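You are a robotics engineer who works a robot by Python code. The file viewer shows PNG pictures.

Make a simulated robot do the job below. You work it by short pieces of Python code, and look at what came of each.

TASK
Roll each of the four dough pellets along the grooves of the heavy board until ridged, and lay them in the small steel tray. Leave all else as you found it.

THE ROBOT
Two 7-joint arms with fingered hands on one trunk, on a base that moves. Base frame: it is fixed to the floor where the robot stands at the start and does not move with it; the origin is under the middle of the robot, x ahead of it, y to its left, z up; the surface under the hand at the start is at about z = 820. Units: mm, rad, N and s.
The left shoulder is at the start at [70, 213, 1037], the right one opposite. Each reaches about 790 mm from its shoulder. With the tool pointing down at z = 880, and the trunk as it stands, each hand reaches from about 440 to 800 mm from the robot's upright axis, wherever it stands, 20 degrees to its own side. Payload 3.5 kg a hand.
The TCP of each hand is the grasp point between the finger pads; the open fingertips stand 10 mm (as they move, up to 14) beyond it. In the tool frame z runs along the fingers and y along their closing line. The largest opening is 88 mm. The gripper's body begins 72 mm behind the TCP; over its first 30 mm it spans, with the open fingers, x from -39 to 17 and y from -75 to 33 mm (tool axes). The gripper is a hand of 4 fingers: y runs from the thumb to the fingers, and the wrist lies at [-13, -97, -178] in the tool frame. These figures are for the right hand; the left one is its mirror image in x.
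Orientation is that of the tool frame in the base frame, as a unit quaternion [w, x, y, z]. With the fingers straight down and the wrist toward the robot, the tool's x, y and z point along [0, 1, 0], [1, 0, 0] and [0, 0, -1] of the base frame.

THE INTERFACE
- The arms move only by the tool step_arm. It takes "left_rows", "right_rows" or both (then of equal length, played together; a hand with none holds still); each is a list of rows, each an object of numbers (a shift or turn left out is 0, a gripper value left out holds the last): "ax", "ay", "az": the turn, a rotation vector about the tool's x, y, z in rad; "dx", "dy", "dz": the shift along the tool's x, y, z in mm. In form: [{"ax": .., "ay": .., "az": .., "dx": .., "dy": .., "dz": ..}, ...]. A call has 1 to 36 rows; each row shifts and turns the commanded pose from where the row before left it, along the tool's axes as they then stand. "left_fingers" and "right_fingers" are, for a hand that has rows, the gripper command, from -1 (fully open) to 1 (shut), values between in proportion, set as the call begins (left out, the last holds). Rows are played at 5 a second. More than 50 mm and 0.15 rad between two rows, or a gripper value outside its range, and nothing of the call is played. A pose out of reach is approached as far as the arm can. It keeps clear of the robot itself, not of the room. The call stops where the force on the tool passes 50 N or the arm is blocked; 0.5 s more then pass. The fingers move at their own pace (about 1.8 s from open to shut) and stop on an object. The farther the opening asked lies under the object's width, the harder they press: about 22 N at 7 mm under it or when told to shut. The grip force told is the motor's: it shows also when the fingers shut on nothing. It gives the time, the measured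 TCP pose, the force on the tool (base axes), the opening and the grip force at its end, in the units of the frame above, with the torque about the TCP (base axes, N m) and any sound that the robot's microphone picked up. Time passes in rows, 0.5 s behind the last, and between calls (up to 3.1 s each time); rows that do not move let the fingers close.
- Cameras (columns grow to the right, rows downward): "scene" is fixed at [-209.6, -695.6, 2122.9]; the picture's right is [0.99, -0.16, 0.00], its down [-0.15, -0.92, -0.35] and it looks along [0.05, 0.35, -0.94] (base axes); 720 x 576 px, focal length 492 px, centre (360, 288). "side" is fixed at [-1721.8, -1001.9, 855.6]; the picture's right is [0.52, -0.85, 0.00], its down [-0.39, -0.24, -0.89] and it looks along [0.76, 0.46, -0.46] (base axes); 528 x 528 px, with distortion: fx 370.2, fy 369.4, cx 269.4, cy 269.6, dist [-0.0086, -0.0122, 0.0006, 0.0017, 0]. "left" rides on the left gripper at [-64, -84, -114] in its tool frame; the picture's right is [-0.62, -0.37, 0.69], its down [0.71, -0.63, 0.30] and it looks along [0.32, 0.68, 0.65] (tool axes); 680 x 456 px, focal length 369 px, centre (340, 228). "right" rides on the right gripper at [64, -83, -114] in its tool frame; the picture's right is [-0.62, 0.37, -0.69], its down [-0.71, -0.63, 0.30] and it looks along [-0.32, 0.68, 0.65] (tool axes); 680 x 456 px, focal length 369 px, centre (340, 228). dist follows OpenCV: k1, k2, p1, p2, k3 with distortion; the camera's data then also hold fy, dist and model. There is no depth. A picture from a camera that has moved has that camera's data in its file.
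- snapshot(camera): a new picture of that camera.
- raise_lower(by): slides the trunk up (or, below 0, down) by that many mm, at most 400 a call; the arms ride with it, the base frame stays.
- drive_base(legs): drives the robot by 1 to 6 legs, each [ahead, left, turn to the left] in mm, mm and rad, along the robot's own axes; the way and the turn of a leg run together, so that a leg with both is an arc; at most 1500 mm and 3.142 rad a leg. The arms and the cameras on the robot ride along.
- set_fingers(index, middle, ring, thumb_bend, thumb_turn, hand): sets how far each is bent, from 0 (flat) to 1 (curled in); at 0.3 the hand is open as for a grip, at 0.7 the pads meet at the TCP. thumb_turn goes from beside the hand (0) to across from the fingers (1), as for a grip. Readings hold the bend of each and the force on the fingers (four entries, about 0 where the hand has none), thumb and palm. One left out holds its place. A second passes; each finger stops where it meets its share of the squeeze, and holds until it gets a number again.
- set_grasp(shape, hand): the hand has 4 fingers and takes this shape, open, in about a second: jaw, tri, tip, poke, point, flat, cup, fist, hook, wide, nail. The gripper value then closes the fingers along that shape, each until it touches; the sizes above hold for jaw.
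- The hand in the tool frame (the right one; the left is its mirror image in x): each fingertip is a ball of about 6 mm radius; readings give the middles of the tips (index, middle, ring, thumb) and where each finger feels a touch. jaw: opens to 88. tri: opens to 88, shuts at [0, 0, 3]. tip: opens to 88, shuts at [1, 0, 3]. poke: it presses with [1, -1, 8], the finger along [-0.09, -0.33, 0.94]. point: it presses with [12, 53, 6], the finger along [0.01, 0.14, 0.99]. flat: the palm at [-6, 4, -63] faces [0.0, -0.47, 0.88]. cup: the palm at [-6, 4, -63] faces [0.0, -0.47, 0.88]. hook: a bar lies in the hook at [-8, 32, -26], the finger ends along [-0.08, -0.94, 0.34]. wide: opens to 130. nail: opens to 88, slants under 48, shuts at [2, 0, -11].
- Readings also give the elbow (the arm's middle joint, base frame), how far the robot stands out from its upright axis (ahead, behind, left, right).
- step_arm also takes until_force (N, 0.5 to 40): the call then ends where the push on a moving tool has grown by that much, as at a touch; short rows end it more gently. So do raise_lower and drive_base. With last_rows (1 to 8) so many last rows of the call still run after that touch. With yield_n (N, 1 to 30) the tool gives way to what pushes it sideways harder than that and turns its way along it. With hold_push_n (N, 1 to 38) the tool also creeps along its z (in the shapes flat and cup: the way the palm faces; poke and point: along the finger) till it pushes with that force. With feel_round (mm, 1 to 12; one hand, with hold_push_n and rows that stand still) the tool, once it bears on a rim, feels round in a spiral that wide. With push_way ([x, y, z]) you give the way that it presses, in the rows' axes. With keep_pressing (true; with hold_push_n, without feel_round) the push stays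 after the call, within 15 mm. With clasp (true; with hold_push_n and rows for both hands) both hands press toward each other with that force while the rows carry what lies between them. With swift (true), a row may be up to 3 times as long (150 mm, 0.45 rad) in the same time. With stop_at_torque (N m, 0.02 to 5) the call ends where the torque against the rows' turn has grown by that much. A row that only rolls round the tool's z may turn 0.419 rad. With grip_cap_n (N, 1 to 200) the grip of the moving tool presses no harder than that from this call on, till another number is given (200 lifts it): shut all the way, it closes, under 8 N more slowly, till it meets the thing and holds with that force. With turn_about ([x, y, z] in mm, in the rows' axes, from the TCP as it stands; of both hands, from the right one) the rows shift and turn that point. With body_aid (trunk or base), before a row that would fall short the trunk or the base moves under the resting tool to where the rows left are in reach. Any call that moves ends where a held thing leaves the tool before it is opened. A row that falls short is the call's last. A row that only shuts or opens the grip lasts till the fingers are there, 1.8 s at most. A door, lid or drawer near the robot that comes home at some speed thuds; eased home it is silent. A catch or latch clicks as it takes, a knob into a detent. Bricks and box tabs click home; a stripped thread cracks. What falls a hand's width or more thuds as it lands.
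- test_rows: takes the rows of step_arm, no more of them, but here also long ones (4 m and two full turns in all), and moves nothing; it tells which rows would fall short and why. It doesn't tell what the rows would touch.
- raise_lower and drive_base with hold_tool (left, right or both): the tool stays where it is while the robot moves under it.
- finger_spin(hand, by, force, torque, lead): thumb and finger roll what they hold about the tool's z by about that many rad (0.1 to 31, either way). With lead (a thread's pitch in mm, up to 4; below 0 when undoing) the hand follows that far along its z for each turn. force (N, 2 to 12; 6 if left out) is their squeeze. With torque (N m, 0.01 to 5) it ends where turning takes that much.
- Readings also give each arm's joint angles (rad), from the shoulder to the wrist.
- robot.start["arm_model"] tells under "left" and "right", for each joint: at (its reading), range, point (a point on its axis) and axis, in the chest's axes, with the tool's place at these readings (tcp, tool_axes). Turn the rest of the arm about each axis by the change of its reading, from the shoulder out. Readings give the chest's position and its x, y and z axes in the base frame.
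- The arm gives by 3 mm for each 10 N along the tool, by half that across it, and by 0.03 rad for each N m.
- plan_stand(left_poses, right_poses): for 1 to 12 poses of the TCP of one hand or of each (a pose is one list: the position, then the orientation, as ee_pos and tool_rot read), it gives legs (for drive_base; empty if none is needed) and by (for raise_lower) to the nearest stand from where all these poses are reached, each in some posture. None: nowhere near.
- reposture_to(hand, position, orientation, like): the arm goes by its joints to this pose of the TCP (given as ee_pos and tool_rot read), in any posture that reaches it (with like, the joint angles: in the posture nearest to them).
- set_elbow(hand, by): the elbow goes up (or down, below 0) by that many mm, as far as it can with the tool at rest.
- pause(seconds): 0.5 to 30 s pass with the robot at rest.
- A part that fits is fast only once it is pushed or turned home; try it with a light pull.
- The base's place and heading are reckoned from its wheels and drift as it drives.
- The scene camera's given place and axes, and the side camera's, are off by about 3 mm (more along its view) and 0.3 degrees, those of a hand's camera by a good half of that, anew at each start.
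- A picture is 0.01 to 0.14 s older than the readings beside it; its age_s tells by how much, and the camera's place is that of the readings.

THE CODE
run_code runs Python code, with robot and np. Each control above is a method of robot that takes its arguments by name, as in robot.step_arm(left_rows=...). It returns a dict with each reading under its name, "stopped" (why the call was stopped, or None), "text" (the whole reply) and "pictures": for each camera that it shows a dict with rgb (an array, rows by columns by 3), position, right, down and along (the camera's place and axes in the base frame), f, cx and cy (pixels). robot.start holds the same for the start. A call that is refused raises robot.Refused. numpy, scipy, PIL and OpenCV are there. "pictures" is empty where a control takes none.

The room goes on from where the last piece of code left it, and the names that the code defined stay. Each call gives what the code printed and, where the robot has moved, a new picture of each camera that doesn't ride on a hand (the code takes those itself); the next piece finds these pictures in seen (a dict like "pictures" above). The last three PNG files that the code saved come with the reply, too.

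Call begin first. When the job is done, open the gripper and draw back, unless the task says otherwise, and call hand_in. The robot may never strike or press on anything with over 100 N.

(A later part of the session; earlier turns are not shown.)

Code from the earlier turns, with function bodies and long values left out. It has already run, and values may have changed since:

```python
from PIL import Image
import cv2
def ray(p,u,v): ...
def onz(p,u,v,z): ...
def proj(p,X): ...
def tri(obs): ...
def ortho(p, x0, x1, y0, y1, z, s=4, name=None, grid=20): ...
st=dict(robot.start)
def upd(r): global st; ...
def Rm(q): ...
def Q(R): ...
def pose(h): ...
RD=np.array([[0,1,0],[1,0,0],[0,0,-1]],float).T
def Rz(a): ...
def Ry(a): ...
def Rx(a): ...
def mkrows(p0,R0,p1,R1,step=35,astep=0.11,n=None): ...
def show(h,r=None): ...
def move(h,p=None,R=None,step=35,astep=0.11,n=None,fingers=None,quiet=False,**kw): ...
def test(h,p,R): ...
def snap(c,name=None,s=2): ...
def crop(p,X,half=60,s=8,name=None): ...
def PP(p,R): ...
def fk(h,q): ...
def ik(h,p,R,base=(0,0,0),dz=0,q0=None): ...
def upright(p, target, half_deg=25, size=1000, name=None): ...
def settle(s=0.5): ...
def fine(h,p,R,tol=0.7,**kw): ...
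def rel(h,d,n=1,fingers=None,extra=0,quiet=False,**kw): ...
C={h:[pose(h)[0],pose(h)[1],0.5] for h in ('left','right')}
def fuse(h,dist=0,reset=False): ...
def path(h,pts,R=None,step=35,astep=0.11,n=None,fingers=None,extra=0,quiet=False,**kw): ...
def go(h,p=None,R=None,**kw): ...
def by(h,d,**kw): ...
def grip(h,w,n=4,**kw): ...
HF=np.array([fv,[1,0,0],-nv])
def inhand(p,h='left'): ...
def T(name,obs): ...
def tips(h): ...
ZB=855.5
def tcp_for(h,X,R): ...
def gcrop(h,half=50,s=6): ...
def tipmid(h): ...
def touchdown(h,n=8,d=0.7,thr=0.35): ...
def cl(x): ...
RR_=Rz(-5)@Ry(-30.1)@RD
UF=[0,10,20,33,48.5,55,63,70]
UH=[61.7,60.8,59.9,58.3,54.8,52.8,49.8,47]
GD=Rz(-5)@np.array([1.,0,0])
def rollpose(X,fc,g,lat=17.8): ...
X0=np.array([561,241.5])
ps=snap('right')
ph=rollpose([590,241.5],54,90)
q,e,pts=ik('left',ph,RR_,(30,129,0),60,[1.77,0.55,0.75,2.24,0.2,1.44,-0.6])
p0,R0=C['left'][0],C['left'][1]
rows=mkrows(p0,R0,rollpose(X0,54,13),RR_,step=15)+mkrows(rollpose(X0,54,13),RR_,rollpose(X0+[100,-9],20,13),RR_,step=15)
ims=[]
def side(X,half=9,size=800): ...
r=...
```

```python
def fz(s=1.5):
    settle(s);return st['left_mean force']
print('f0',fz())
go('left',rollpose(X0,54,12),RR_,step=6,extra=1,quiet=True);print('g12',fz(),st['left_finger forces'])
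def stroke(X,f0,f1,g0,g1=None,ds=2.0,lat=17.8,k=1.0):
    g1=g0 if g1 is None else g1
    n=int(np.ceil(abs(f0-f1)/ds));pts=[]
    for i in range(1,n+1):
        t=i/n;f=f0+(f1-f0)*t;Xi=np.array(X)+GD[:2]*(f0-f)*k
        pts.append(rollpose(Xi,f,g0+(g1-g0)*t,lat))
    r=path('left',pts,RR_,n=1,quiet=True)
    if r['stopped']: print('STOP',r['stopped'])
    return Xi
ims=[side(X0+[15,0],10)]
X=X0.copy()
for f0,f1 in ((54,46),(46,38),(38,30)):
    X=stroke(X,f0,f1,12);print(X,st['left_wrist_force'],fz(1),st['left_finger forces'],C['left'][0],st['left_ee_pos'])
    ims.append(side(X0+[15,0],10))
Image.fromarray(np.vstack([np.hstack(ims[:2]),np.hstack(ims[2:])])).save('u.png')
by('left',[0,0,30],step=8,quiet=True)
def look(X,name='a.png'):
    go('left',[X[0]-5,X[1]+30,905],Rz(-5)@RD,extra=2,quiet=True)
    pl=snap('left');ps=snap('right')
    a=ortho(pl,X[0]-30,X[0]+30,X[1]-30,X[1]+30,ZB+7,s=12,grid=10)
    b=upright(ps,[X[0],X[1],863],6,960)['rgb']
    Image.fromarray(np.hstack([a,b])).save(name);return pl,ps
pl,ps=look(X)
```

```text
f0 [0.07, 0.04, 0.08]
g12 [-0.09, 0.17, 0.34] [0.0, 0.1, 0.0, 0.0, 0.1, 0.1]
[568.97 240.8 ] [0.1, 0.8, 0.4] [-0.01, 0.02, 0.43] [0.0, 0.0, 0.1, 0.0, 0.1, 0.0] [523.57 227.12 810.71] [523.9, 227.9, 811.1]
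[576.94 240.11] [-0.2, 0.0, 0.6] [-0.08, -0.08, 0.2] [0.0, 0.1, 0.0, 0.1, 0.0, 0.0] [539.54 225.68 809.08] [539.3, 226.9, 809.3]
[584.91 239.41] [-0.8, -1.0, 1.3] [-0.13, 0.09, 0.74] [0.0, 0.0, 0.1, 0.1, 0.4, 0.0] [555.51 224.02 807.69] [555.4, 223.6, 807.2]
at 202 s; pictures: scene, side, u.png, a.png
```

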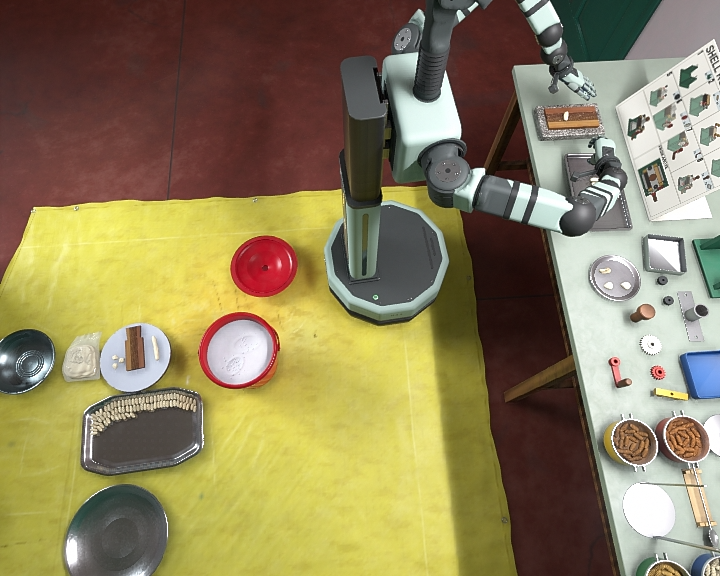

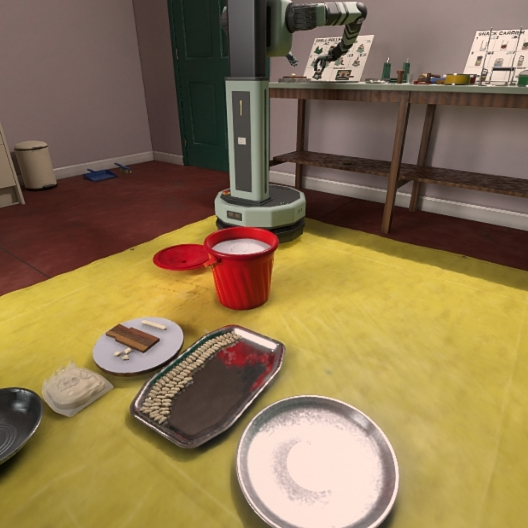

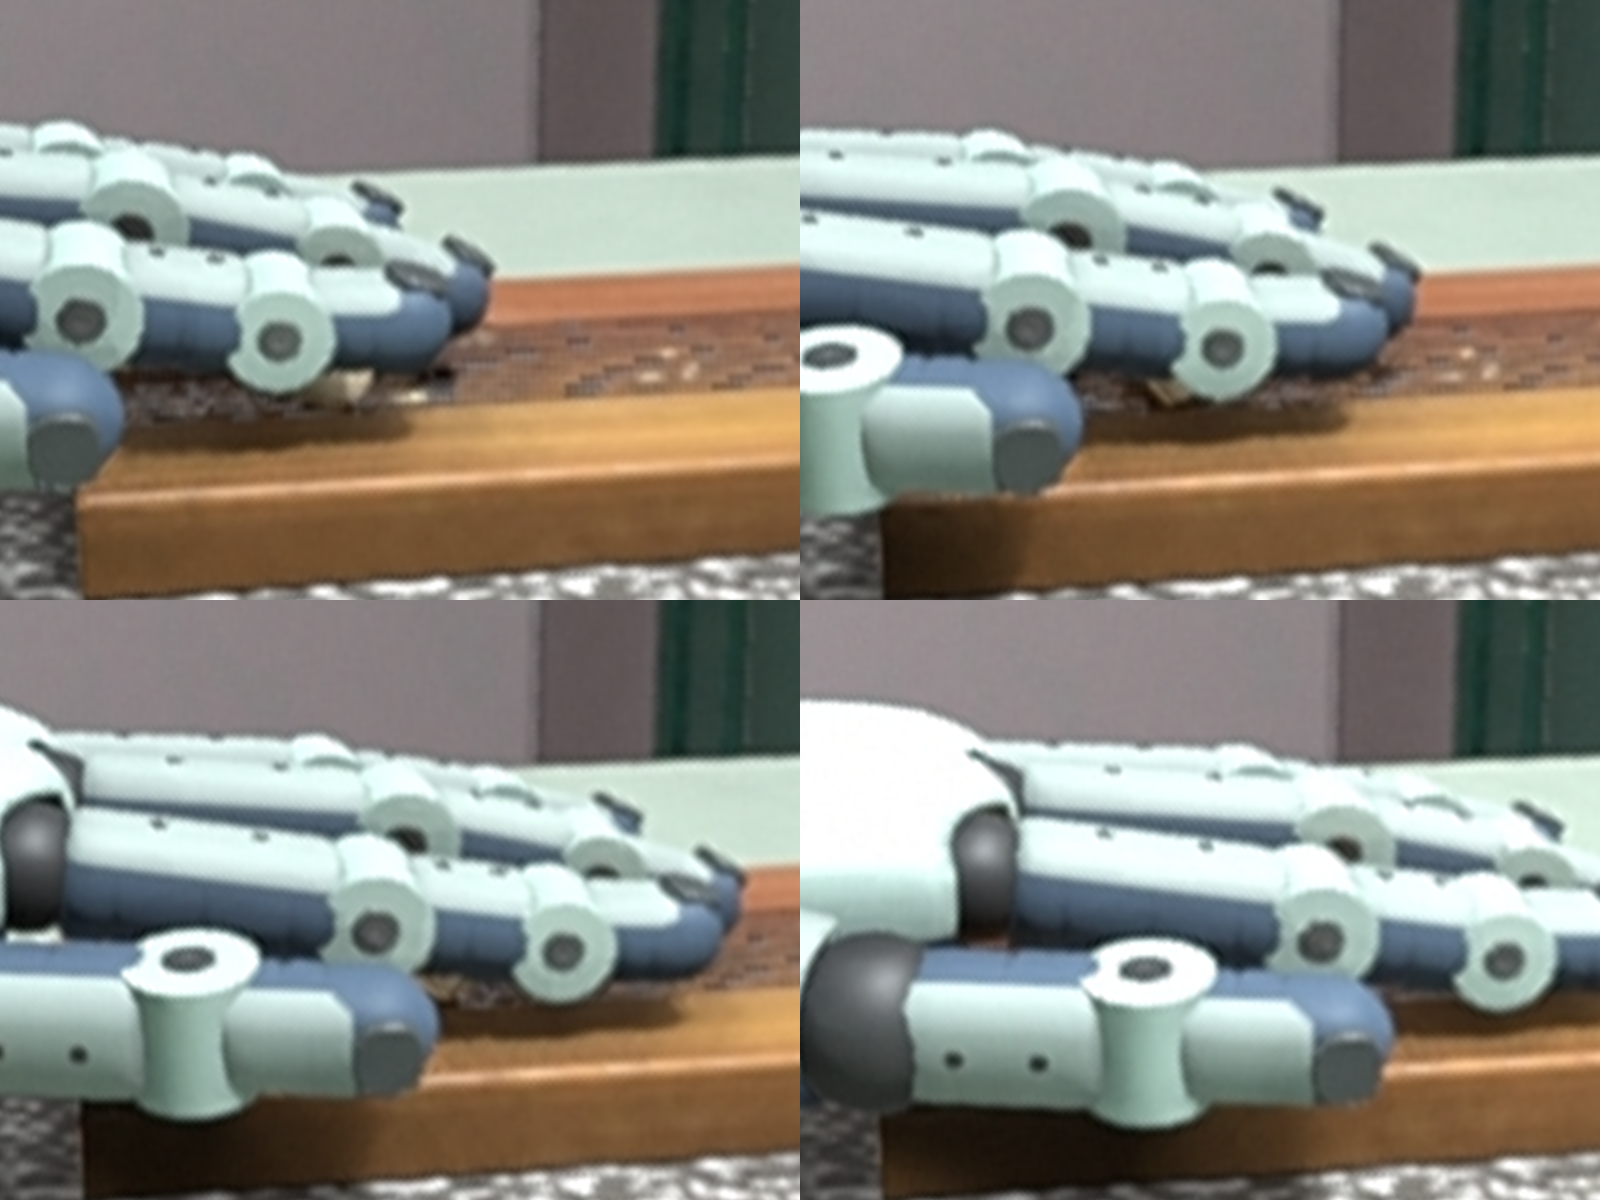

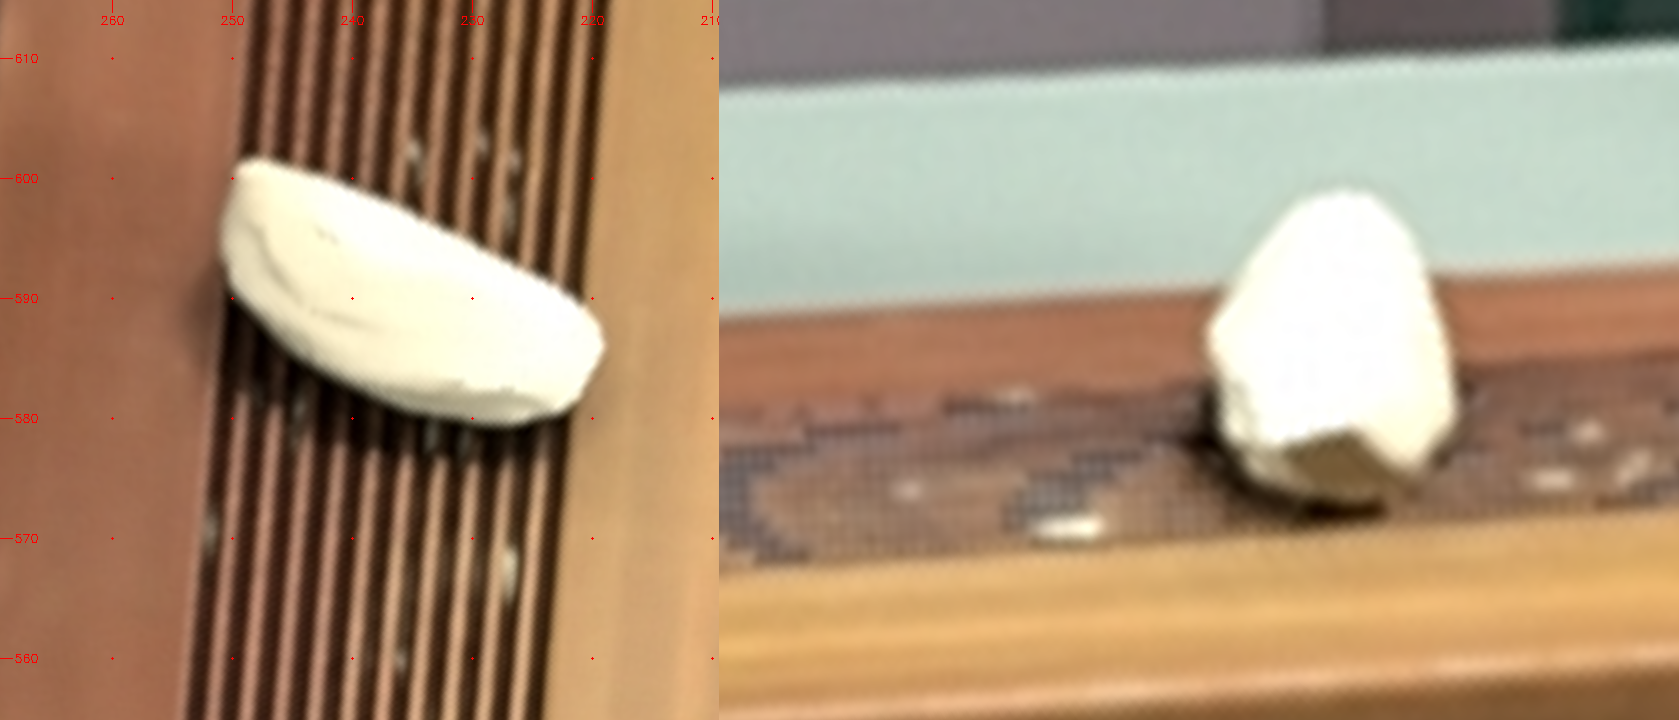

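```python
def camR(h):
    return np.array([-64,-84,-114.]) if h=='left' else np.array([64,-83,-114.])
def enh(im):
    a=np.array(im).astype(np.float32)[...,2]
    return np.clip((a-110)*255/145,0,255).astype(np.uint8)
Xc=np.array([590,235,863.])
ims=[]
for p,R in (([600,262,880],Rz(-5)@RD),([600,255,885],Rz(-45)@RD),([610,255,900],Rz(-5)@Ry(20)@RD)):
    go('left',p,R,extra=2,quiet=True)
    pl=snap('left');im,_=crop(pl,Xc,half=60,s=5);ims.append(np.vstack([np.array(im),np.dstack([enh(im)]*3)]))
    print(tips('left')[:,2])
Image.fromarray(np.hstack(ims)).save('c.png')
```

```text
[901.05 894.92 900.58 918.57]
[905.94 899.84 905.52 923.41]
[891.66 883.79 890.58 919.64]
at 207 s; pictures: scene, side, c.png
```

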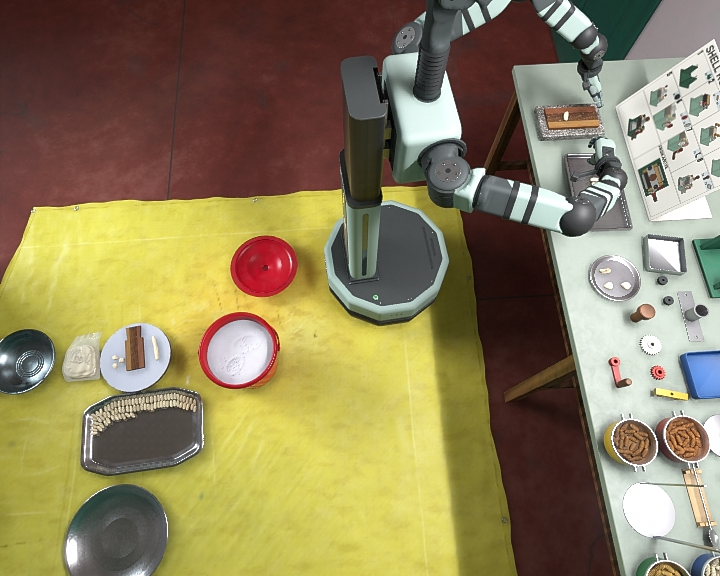

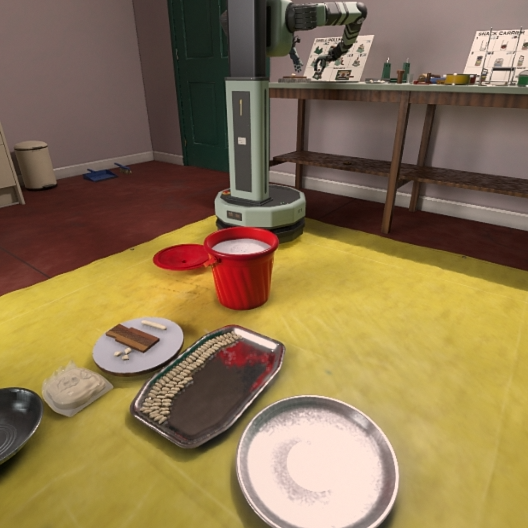

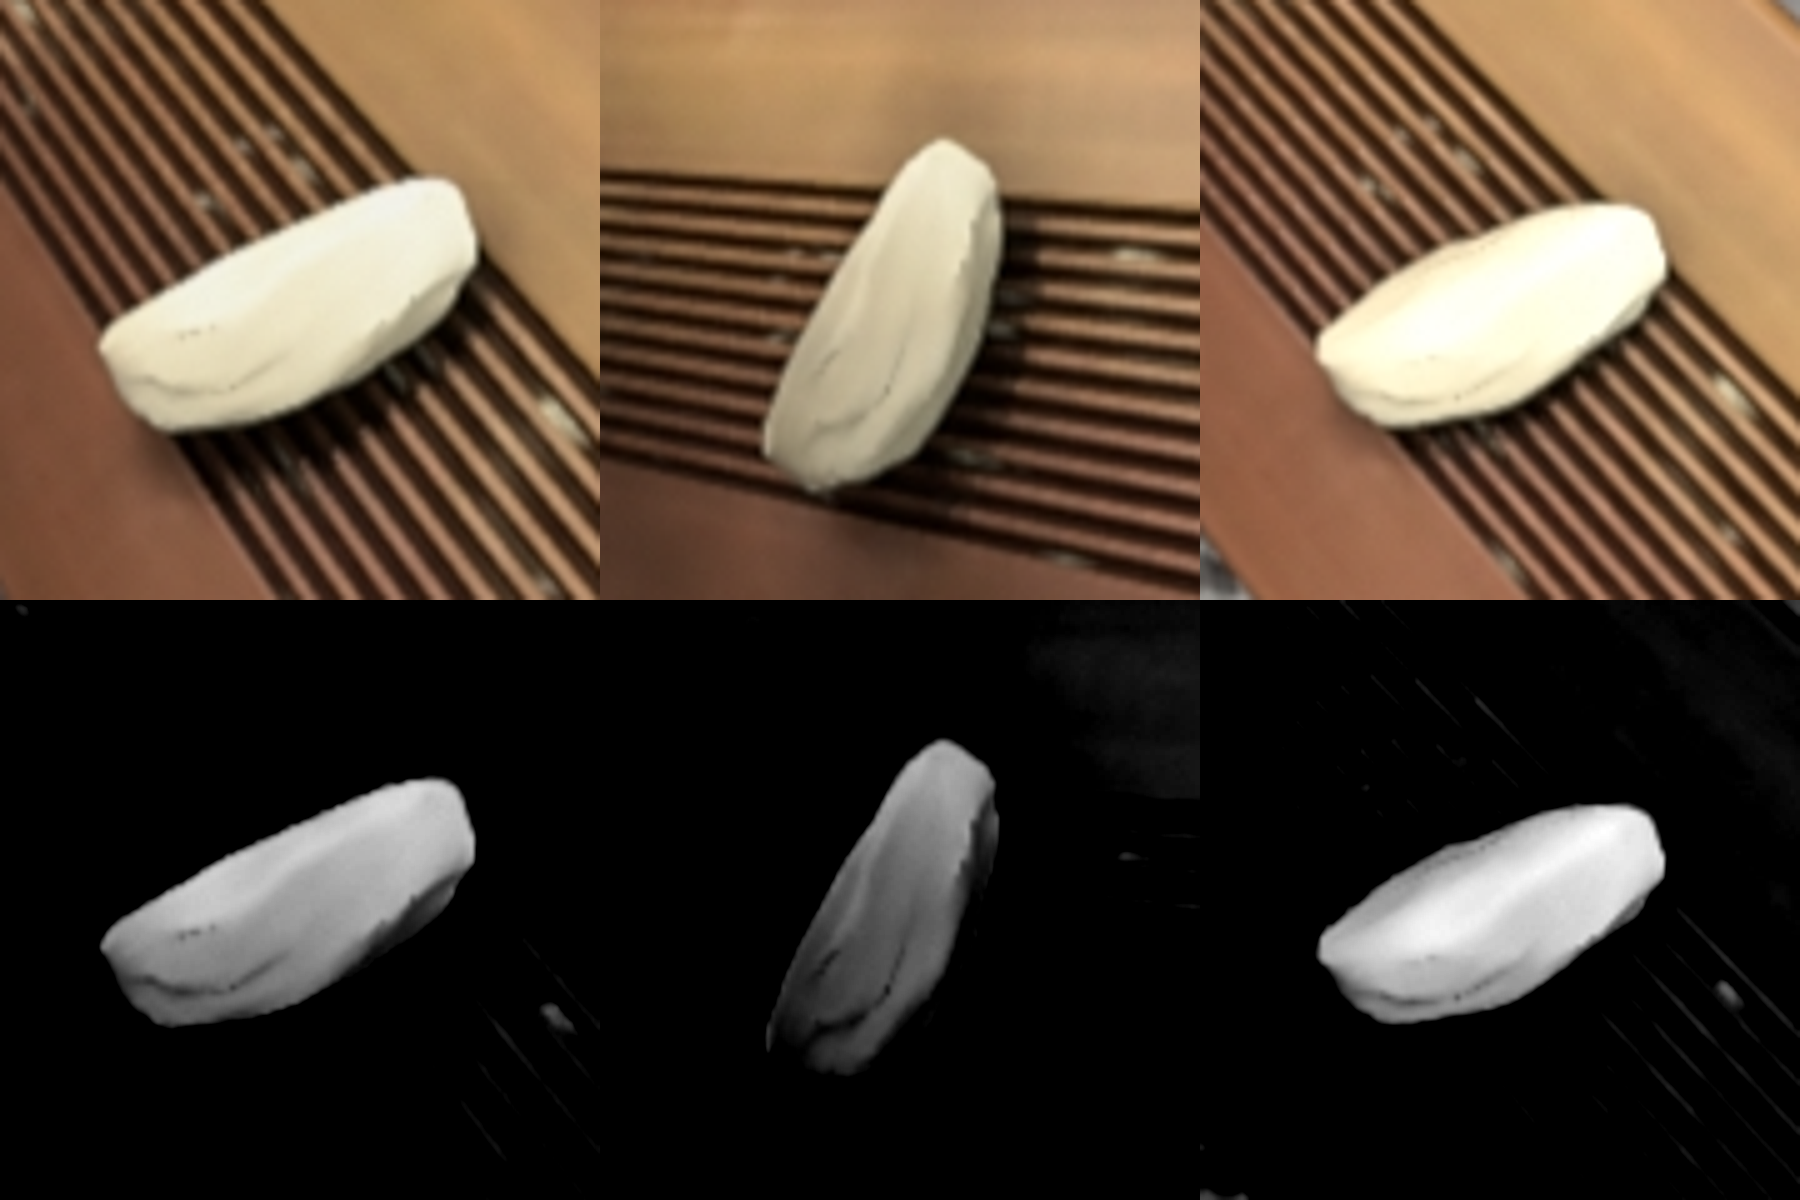

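```python
go('left',[590,262,910],Rz(-5)@RD,quiet=True)
r=upd(robot.set_fingers(hand='left',thumb_bend=0.05,thumb_turn=0.0));settle(1)
print(st['left_bend'],[(HF@np.array(t)).round(1) for t in st['left_fingertips']])
def segment(pl,X,half=35,z=None):
    z=ZB+6.5 if z is None else z
    s=8;im=ortho(pl,X[0]-half,X[0]+half,X[1]-half,X[1]+half,z,s=s,grid=0).astype(float)
    r_,g_,b_=im[...,0],im[...,1],im[...,2]
    m=((g_>0.87*r_)&(r_>105)&(b_<0.97*g_+8)&(r_>=g_-6)).astype(np.uint8)
    m=cv2.morphologyEx(m,cv2.MORPH_OPEN,np.ones((17,17),np.uint8))
    n,lab,stats,cen=cv2.connectedComponentsWithStats(m)
    best=None
    for i in range(1,n):
        if stats[i,4]/s/s<120: continue
        d=np.linalg.norm(cen[i]-half*s)
        if best is None or d<best[0]: best=(d,i)
    if best is None: return None
    rr,cc=np.nonzero(lab==best[1]);P_=np.c_[X[0]+half-(rr+.5)/s,X[1]+half-(cc+.5)/s]
    c=P_.mean(0);w,v=np.linalg.eigh(np.cov((P_-c).T));a=v[:,1]*np.sign(v[1,1]+1e-9)
    L=np.ptp((P_-c)@a);W=np.ptp((P_-c)@v[:,0]);ang=np.degrees(np.arctan2(a[1],a[0]))
    print('pellet c',c.round(1),'off centre line',round(c[1]-cl(c[0]),1),'axis',round(ang,1),'L',round(L,1),'W',round(W,1))
    return c,ang,L,W
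def look(X,name='a.png'):
    go('left',[X[0]+10,X[1]+27,885],Rz(-5)@RD,extra=2,quiet=True)
    pl=snap('left');ps=snap('right')
    res=segment(pl,X);c=X if res is None else res[0]
    a=ortho(pl,c[0]-25,c[0]+25,c[1]-25,c[1]+25,ZB+6.5,s=14,grid=10)
    b=upright(ps,[c[0],c[1],863],5,934)['rgb'][:700,117:817]
    Image.fromarray(np.hstack([a,b])).save(name);return res,pl,ps
def roll(X,f0,f1,g,lat=17.8,chunks=3,ds=2.0):
    go('left',rollpose(X,f0,45,lat),RR_,quiet=True)
    go('left',rollpose(X,f0,20,lat),RR_,step=10,extra=1,quiet=True)
    go('left',rollpose(X,f0,g,lat),RR_,step=3,extra=1,quiet=True);print('down',fz(1),st['left_finger forces'])
    fs=np.linspace(f0,f1,chunks+1)
    for a,b in zip(fs[:-1],fs[1:]):
        X=stroke(X,a,b,g,lat=lat,ds=ds);print('  f',round(b),X.round(1),fz(1),st['left_finger forces'],(np.array(st['left_ee_pos'])-rollpose(X,b,g,lat)).round(1))
    by('left',[0,0,32],step=8,quiet=True)
    return X
X=roll(np.array([590,236.]),56,28,12)
res,pl,ps=look(X)
```

```text
[0.0, 0.02, 0.0, 0.06, 0.0] [array([ 61.1, -10.4,  56.1]), array([69.3,  9.4, 53.6]), array([62.9, 26.5, 56.6]), array([-67.3, -89.5,  48.2])]
down [0.07, 0.13, 0.19] [0.0, 0.1, 0.0, 0.0, 0.0, 0.0]
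  f 47 [599.3 235.2] [0.18, -0.05, 0.32] [0.0, 0.0, 0.0, 0.0, 0.0, 0.0] [-0.9 -0.3 -0.4]
  f 37 [608.6 234.4] [0.23, 0.03, 0.35] [0.0, 0.0, 0.0, 0.1, 0.0, 0.0] [ 0.6 -1.6 -0.9]
  f 28 [617.9 233.6] [-1.26, -0.76, 2.52] [0.0, 0.0, 0.0, 0.0, 3.5, 0.0] [-0.8 -0.5  1.2]
pellet c [621.2 234.4] off centre line -0.9 axis 89.3 L 35.6 W 16.2
at 226 s; pictures: scene, side, a.png
```

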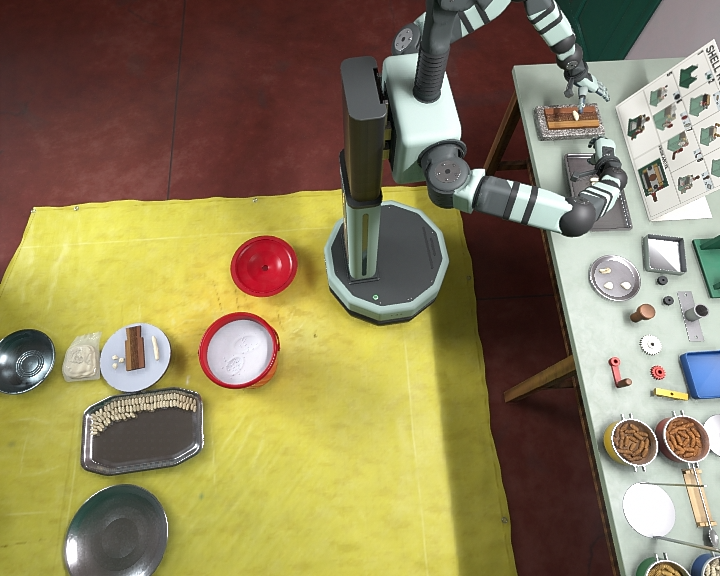

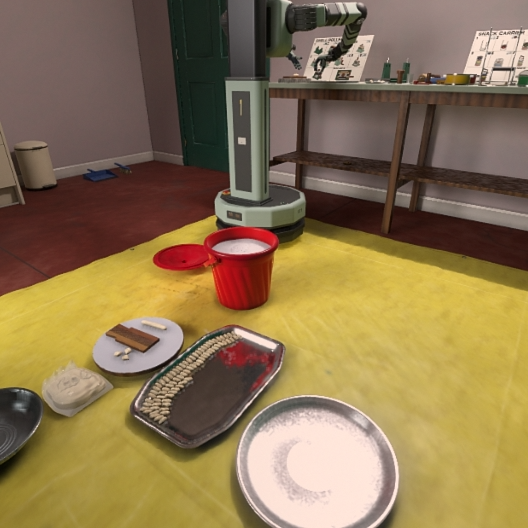

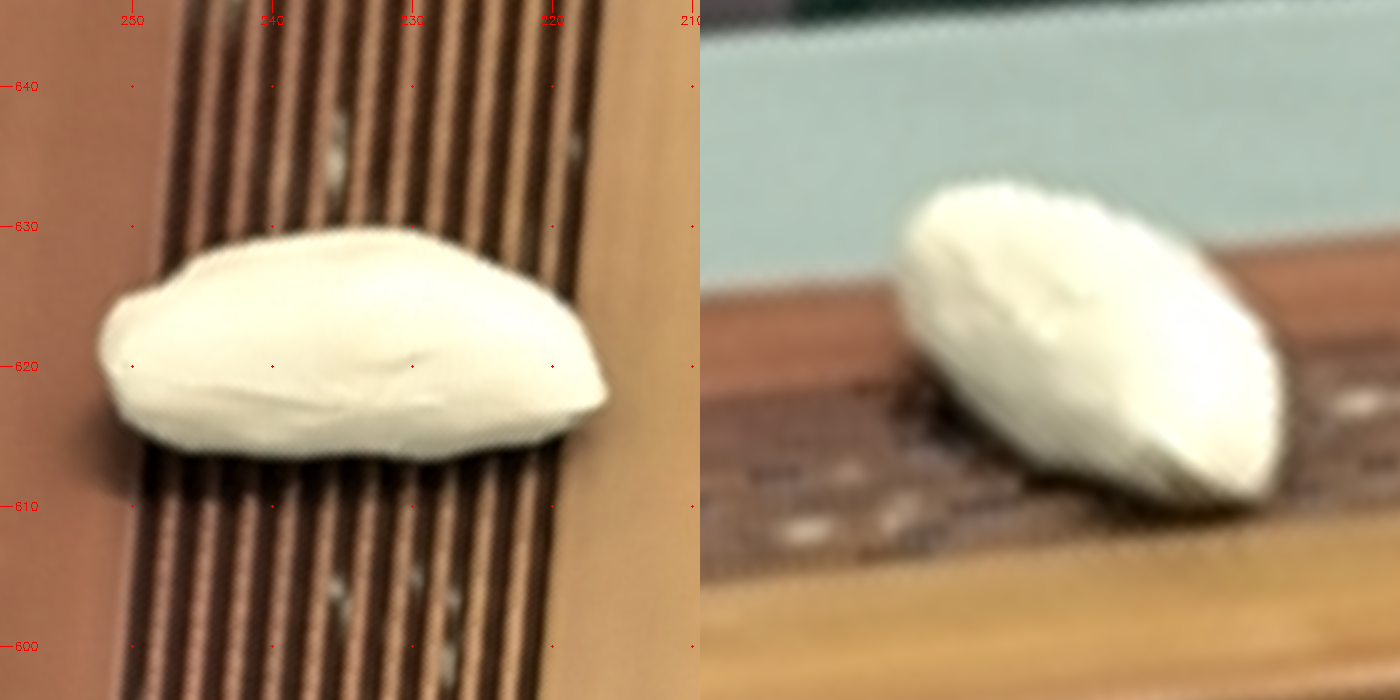

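```python
go('left',[600,262,910],Rz(-5)@RD,quiet=True)
r=upd(robot.set_fingers(hand='left',thumb_bend=0.45,thumb_turn=0.0));settle(1)
print(st['left_bend'],[(HF@np.array(t)).round(1) for t in st['left_fingertips']])
RR_=Rz(-5)@Rx(-3)@Ry(-29.1)@RD
X=roll(res[0],60,40,10)
res,pl,ps=look(X)
```

```text
[0.0, 0.02, 0.0, 0.38, 0.08] [array([ 61. , -10.5,  56.8]), array([69.3,  9.4, 53.6]), array([62.9, 26.5, 56.6]), array([-37.6, -87.1,  54.4])]
down [0.05, -0.04, 0.66] [0.0, 0.1, 0.1, 0.0, 0.0, 0.1]
  f 53 [627.8 233.9] [-0.1, 0.15, 0.59] [0.1, 0.0, 0.0, 0.0, 0.0, 0.0] [-0.7 -0.4  0.7]
  f 47 [634.5 233.3] [-0.16, 0.17, 0.63] [0.0, 0.0, 0.0, 0.0, 0.1, 0.1] [ 0.1 -0.9  0.3]
  f 40 [641.1 232.7] [0.02, 0.03, 1.38] [0.1, 0.1, 0.1, 0.0, 0.3, 0.0] [-0.4 -0.9  0.4]
pellet c [639.9 231.7] off centre line -2.0 axis 88.3 L 41.1 W 15.7
at 243 s; pictures: scene, side, a.png
```

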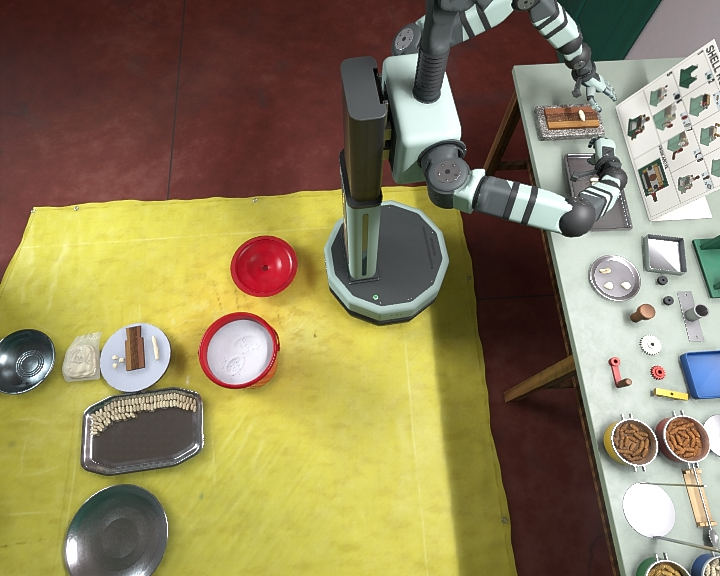

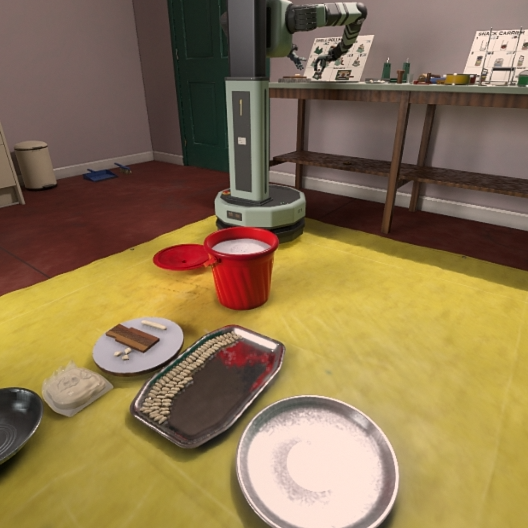

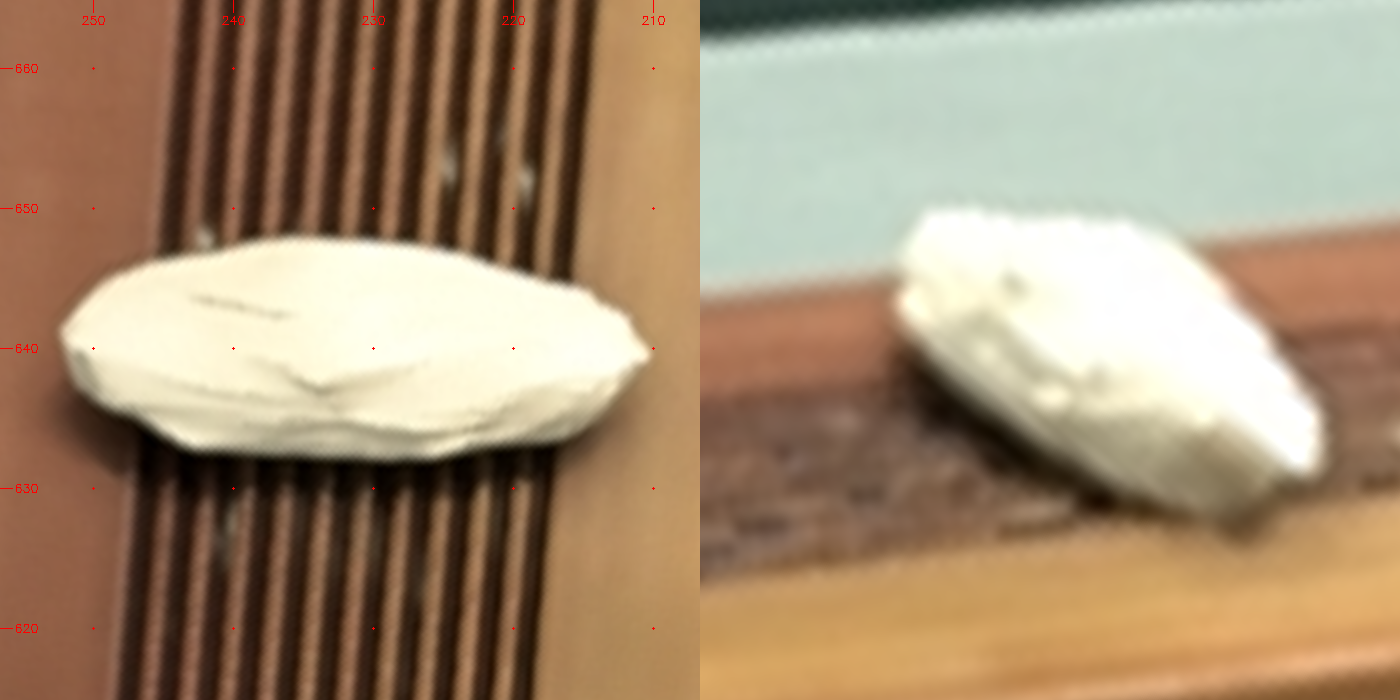

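```python
def enh2(im):
    a=np.array(im).astype(np.float32)[...,2]
    b=cv2.GaussianBlur(a,(0,0),2)-cv2.GaussianBlur(a,(0,0),14)
    return np.clip(128+b*7,0,255).astype(np.uint8)
Xc=np.array([640,231.7,862.])
ims=[]
for p,R in (([650,255,850],Rz(-5)@Ry(-22)@RD),([655,245,865],Rz(-30)@Ry(-10)@RD),([655,245,875],Rz(-60)@RD)):
    go('left',p,R,extra=2,quiet=True)
    pl=snap('left');im,_=crop(pl,Xc,half=75,s=4);ims.append(np.vstack([np.array(im),np.dstack([enh2(im)]*3)]))
    print(tips('left')[:,2],pl['position'],st['stopped'])
Image.fromarray(np.hstack(ims)).save('c.png')
```

```text
[900.65 896.49 899.17 908.02] [526.9 201.1 924.1] None
[900.13 894.41 898.34 926.9 ] [536.5 242.1 963.2] None
[896.6  889.83 894.65 937.99] [558.  284.2 988.6] None
at 248 s; pictures: scene, side, c.png
```

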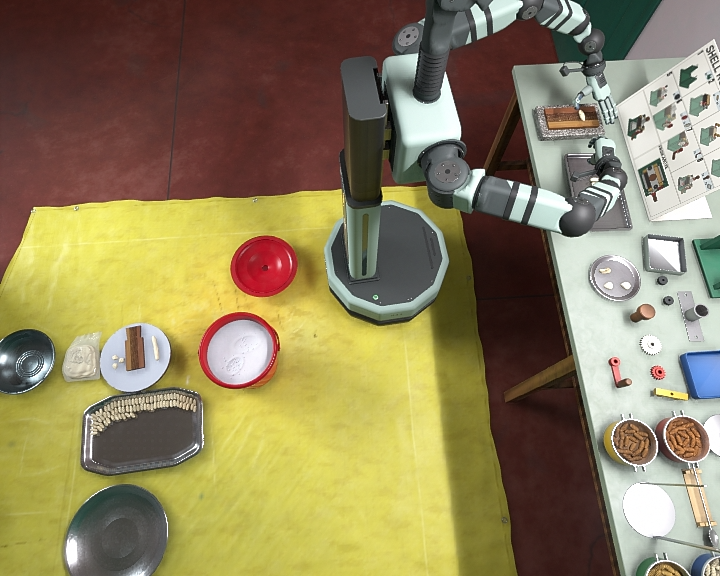

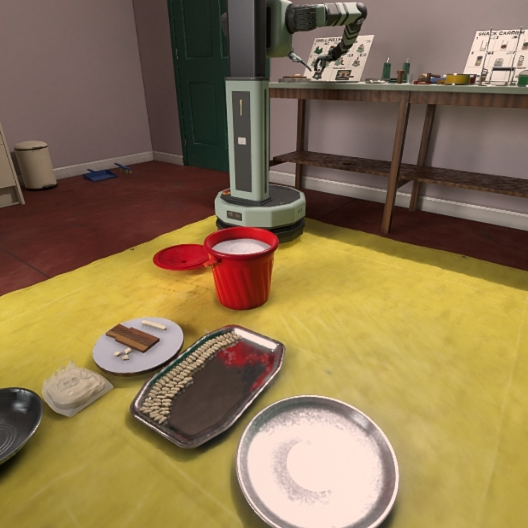

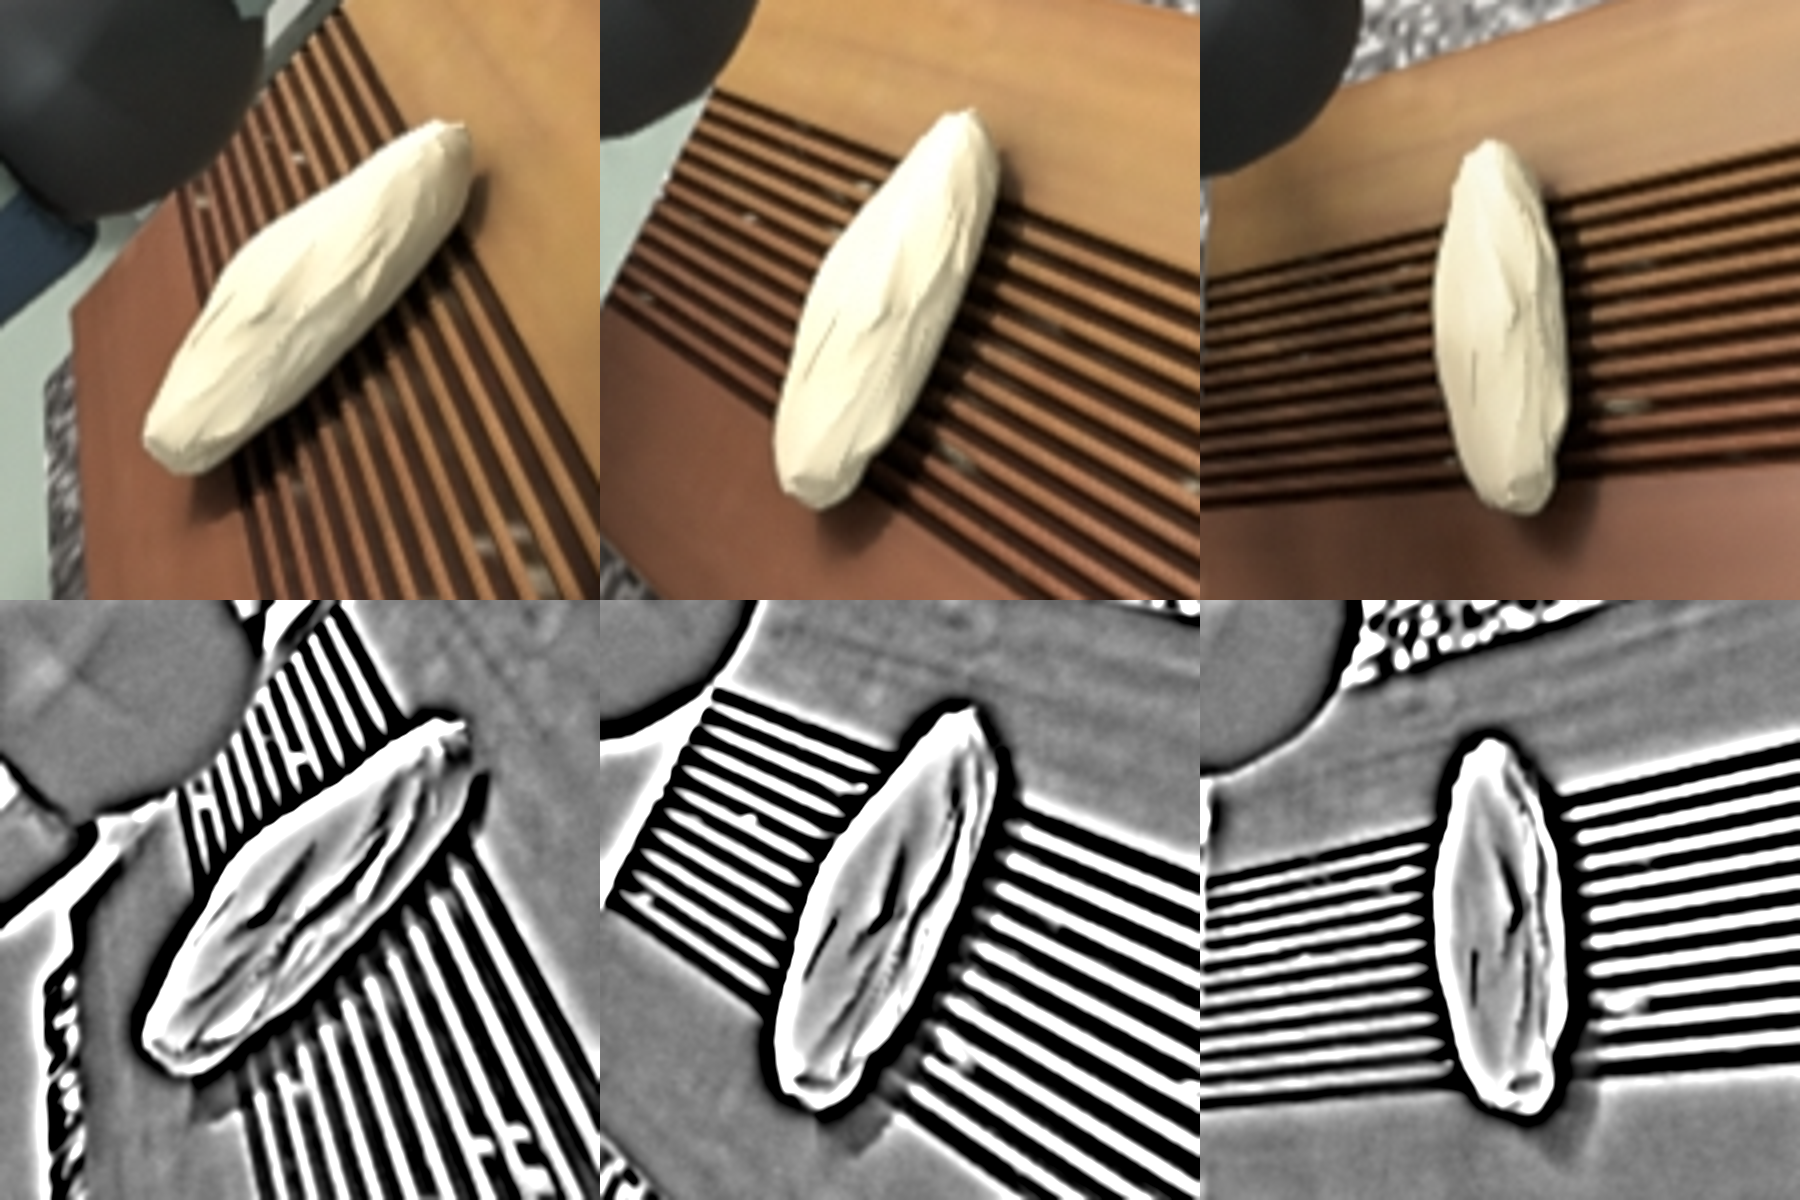

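```python
go('left',[630,255,910],Rz(-10)@RD,quiet=True)
RR_=Rz(-5)@Rx(-2)@Ry(-28.1)@RD
X=res[0].copy();lat=9.4
go('left',rollpose(X,62,45,lat),RR_,quiet=True)
go('left',rollpose(X,62,20,lat),RR_,step=10,extra=1,quiet=True)
go('left',rollpose(X,62,9.5,lat),RR_,step=4,quiet=True);print('down',st['left_wrist_force'],fz(0.5),fz(1),st['left_finger forces'])
X=stroke(X,62,44,9.5,lat=lat,ds=5);print(st['left_wrist_force'],fz(0.5),fz(1),st['left_finger forces'])
by('left',[0,0,32],step=8,quiet=True)
res,pl,ps=look(X)
im,_=crop(pl,[*res[0],862],half=70,s=5);Image.fromarray(np.hstack([np.array(im),np.dstack([enh2(im)]*3)])).save('c.png')
```

```text
down [0.8, 0.1, 1.7] [0.35, 0.07, 1.0] [0.02, -0.16, 0.55] [0.1, 0.0, 0.0, 0.0, 0.0, 0.0]
[-0.5, 0.9, 2.3] [0.02, -0.22, 1.41] [-0.25, -0.35, 0.83] [0.1, 0.2, 0.1, 0.1, 0.0, 0.0]
pellet c [660.6 229.6] off centre line -2.3 axis 68.9 L 44.8 W 15.5
at 261 s; pictures: scene, side, a.png, c.png
```

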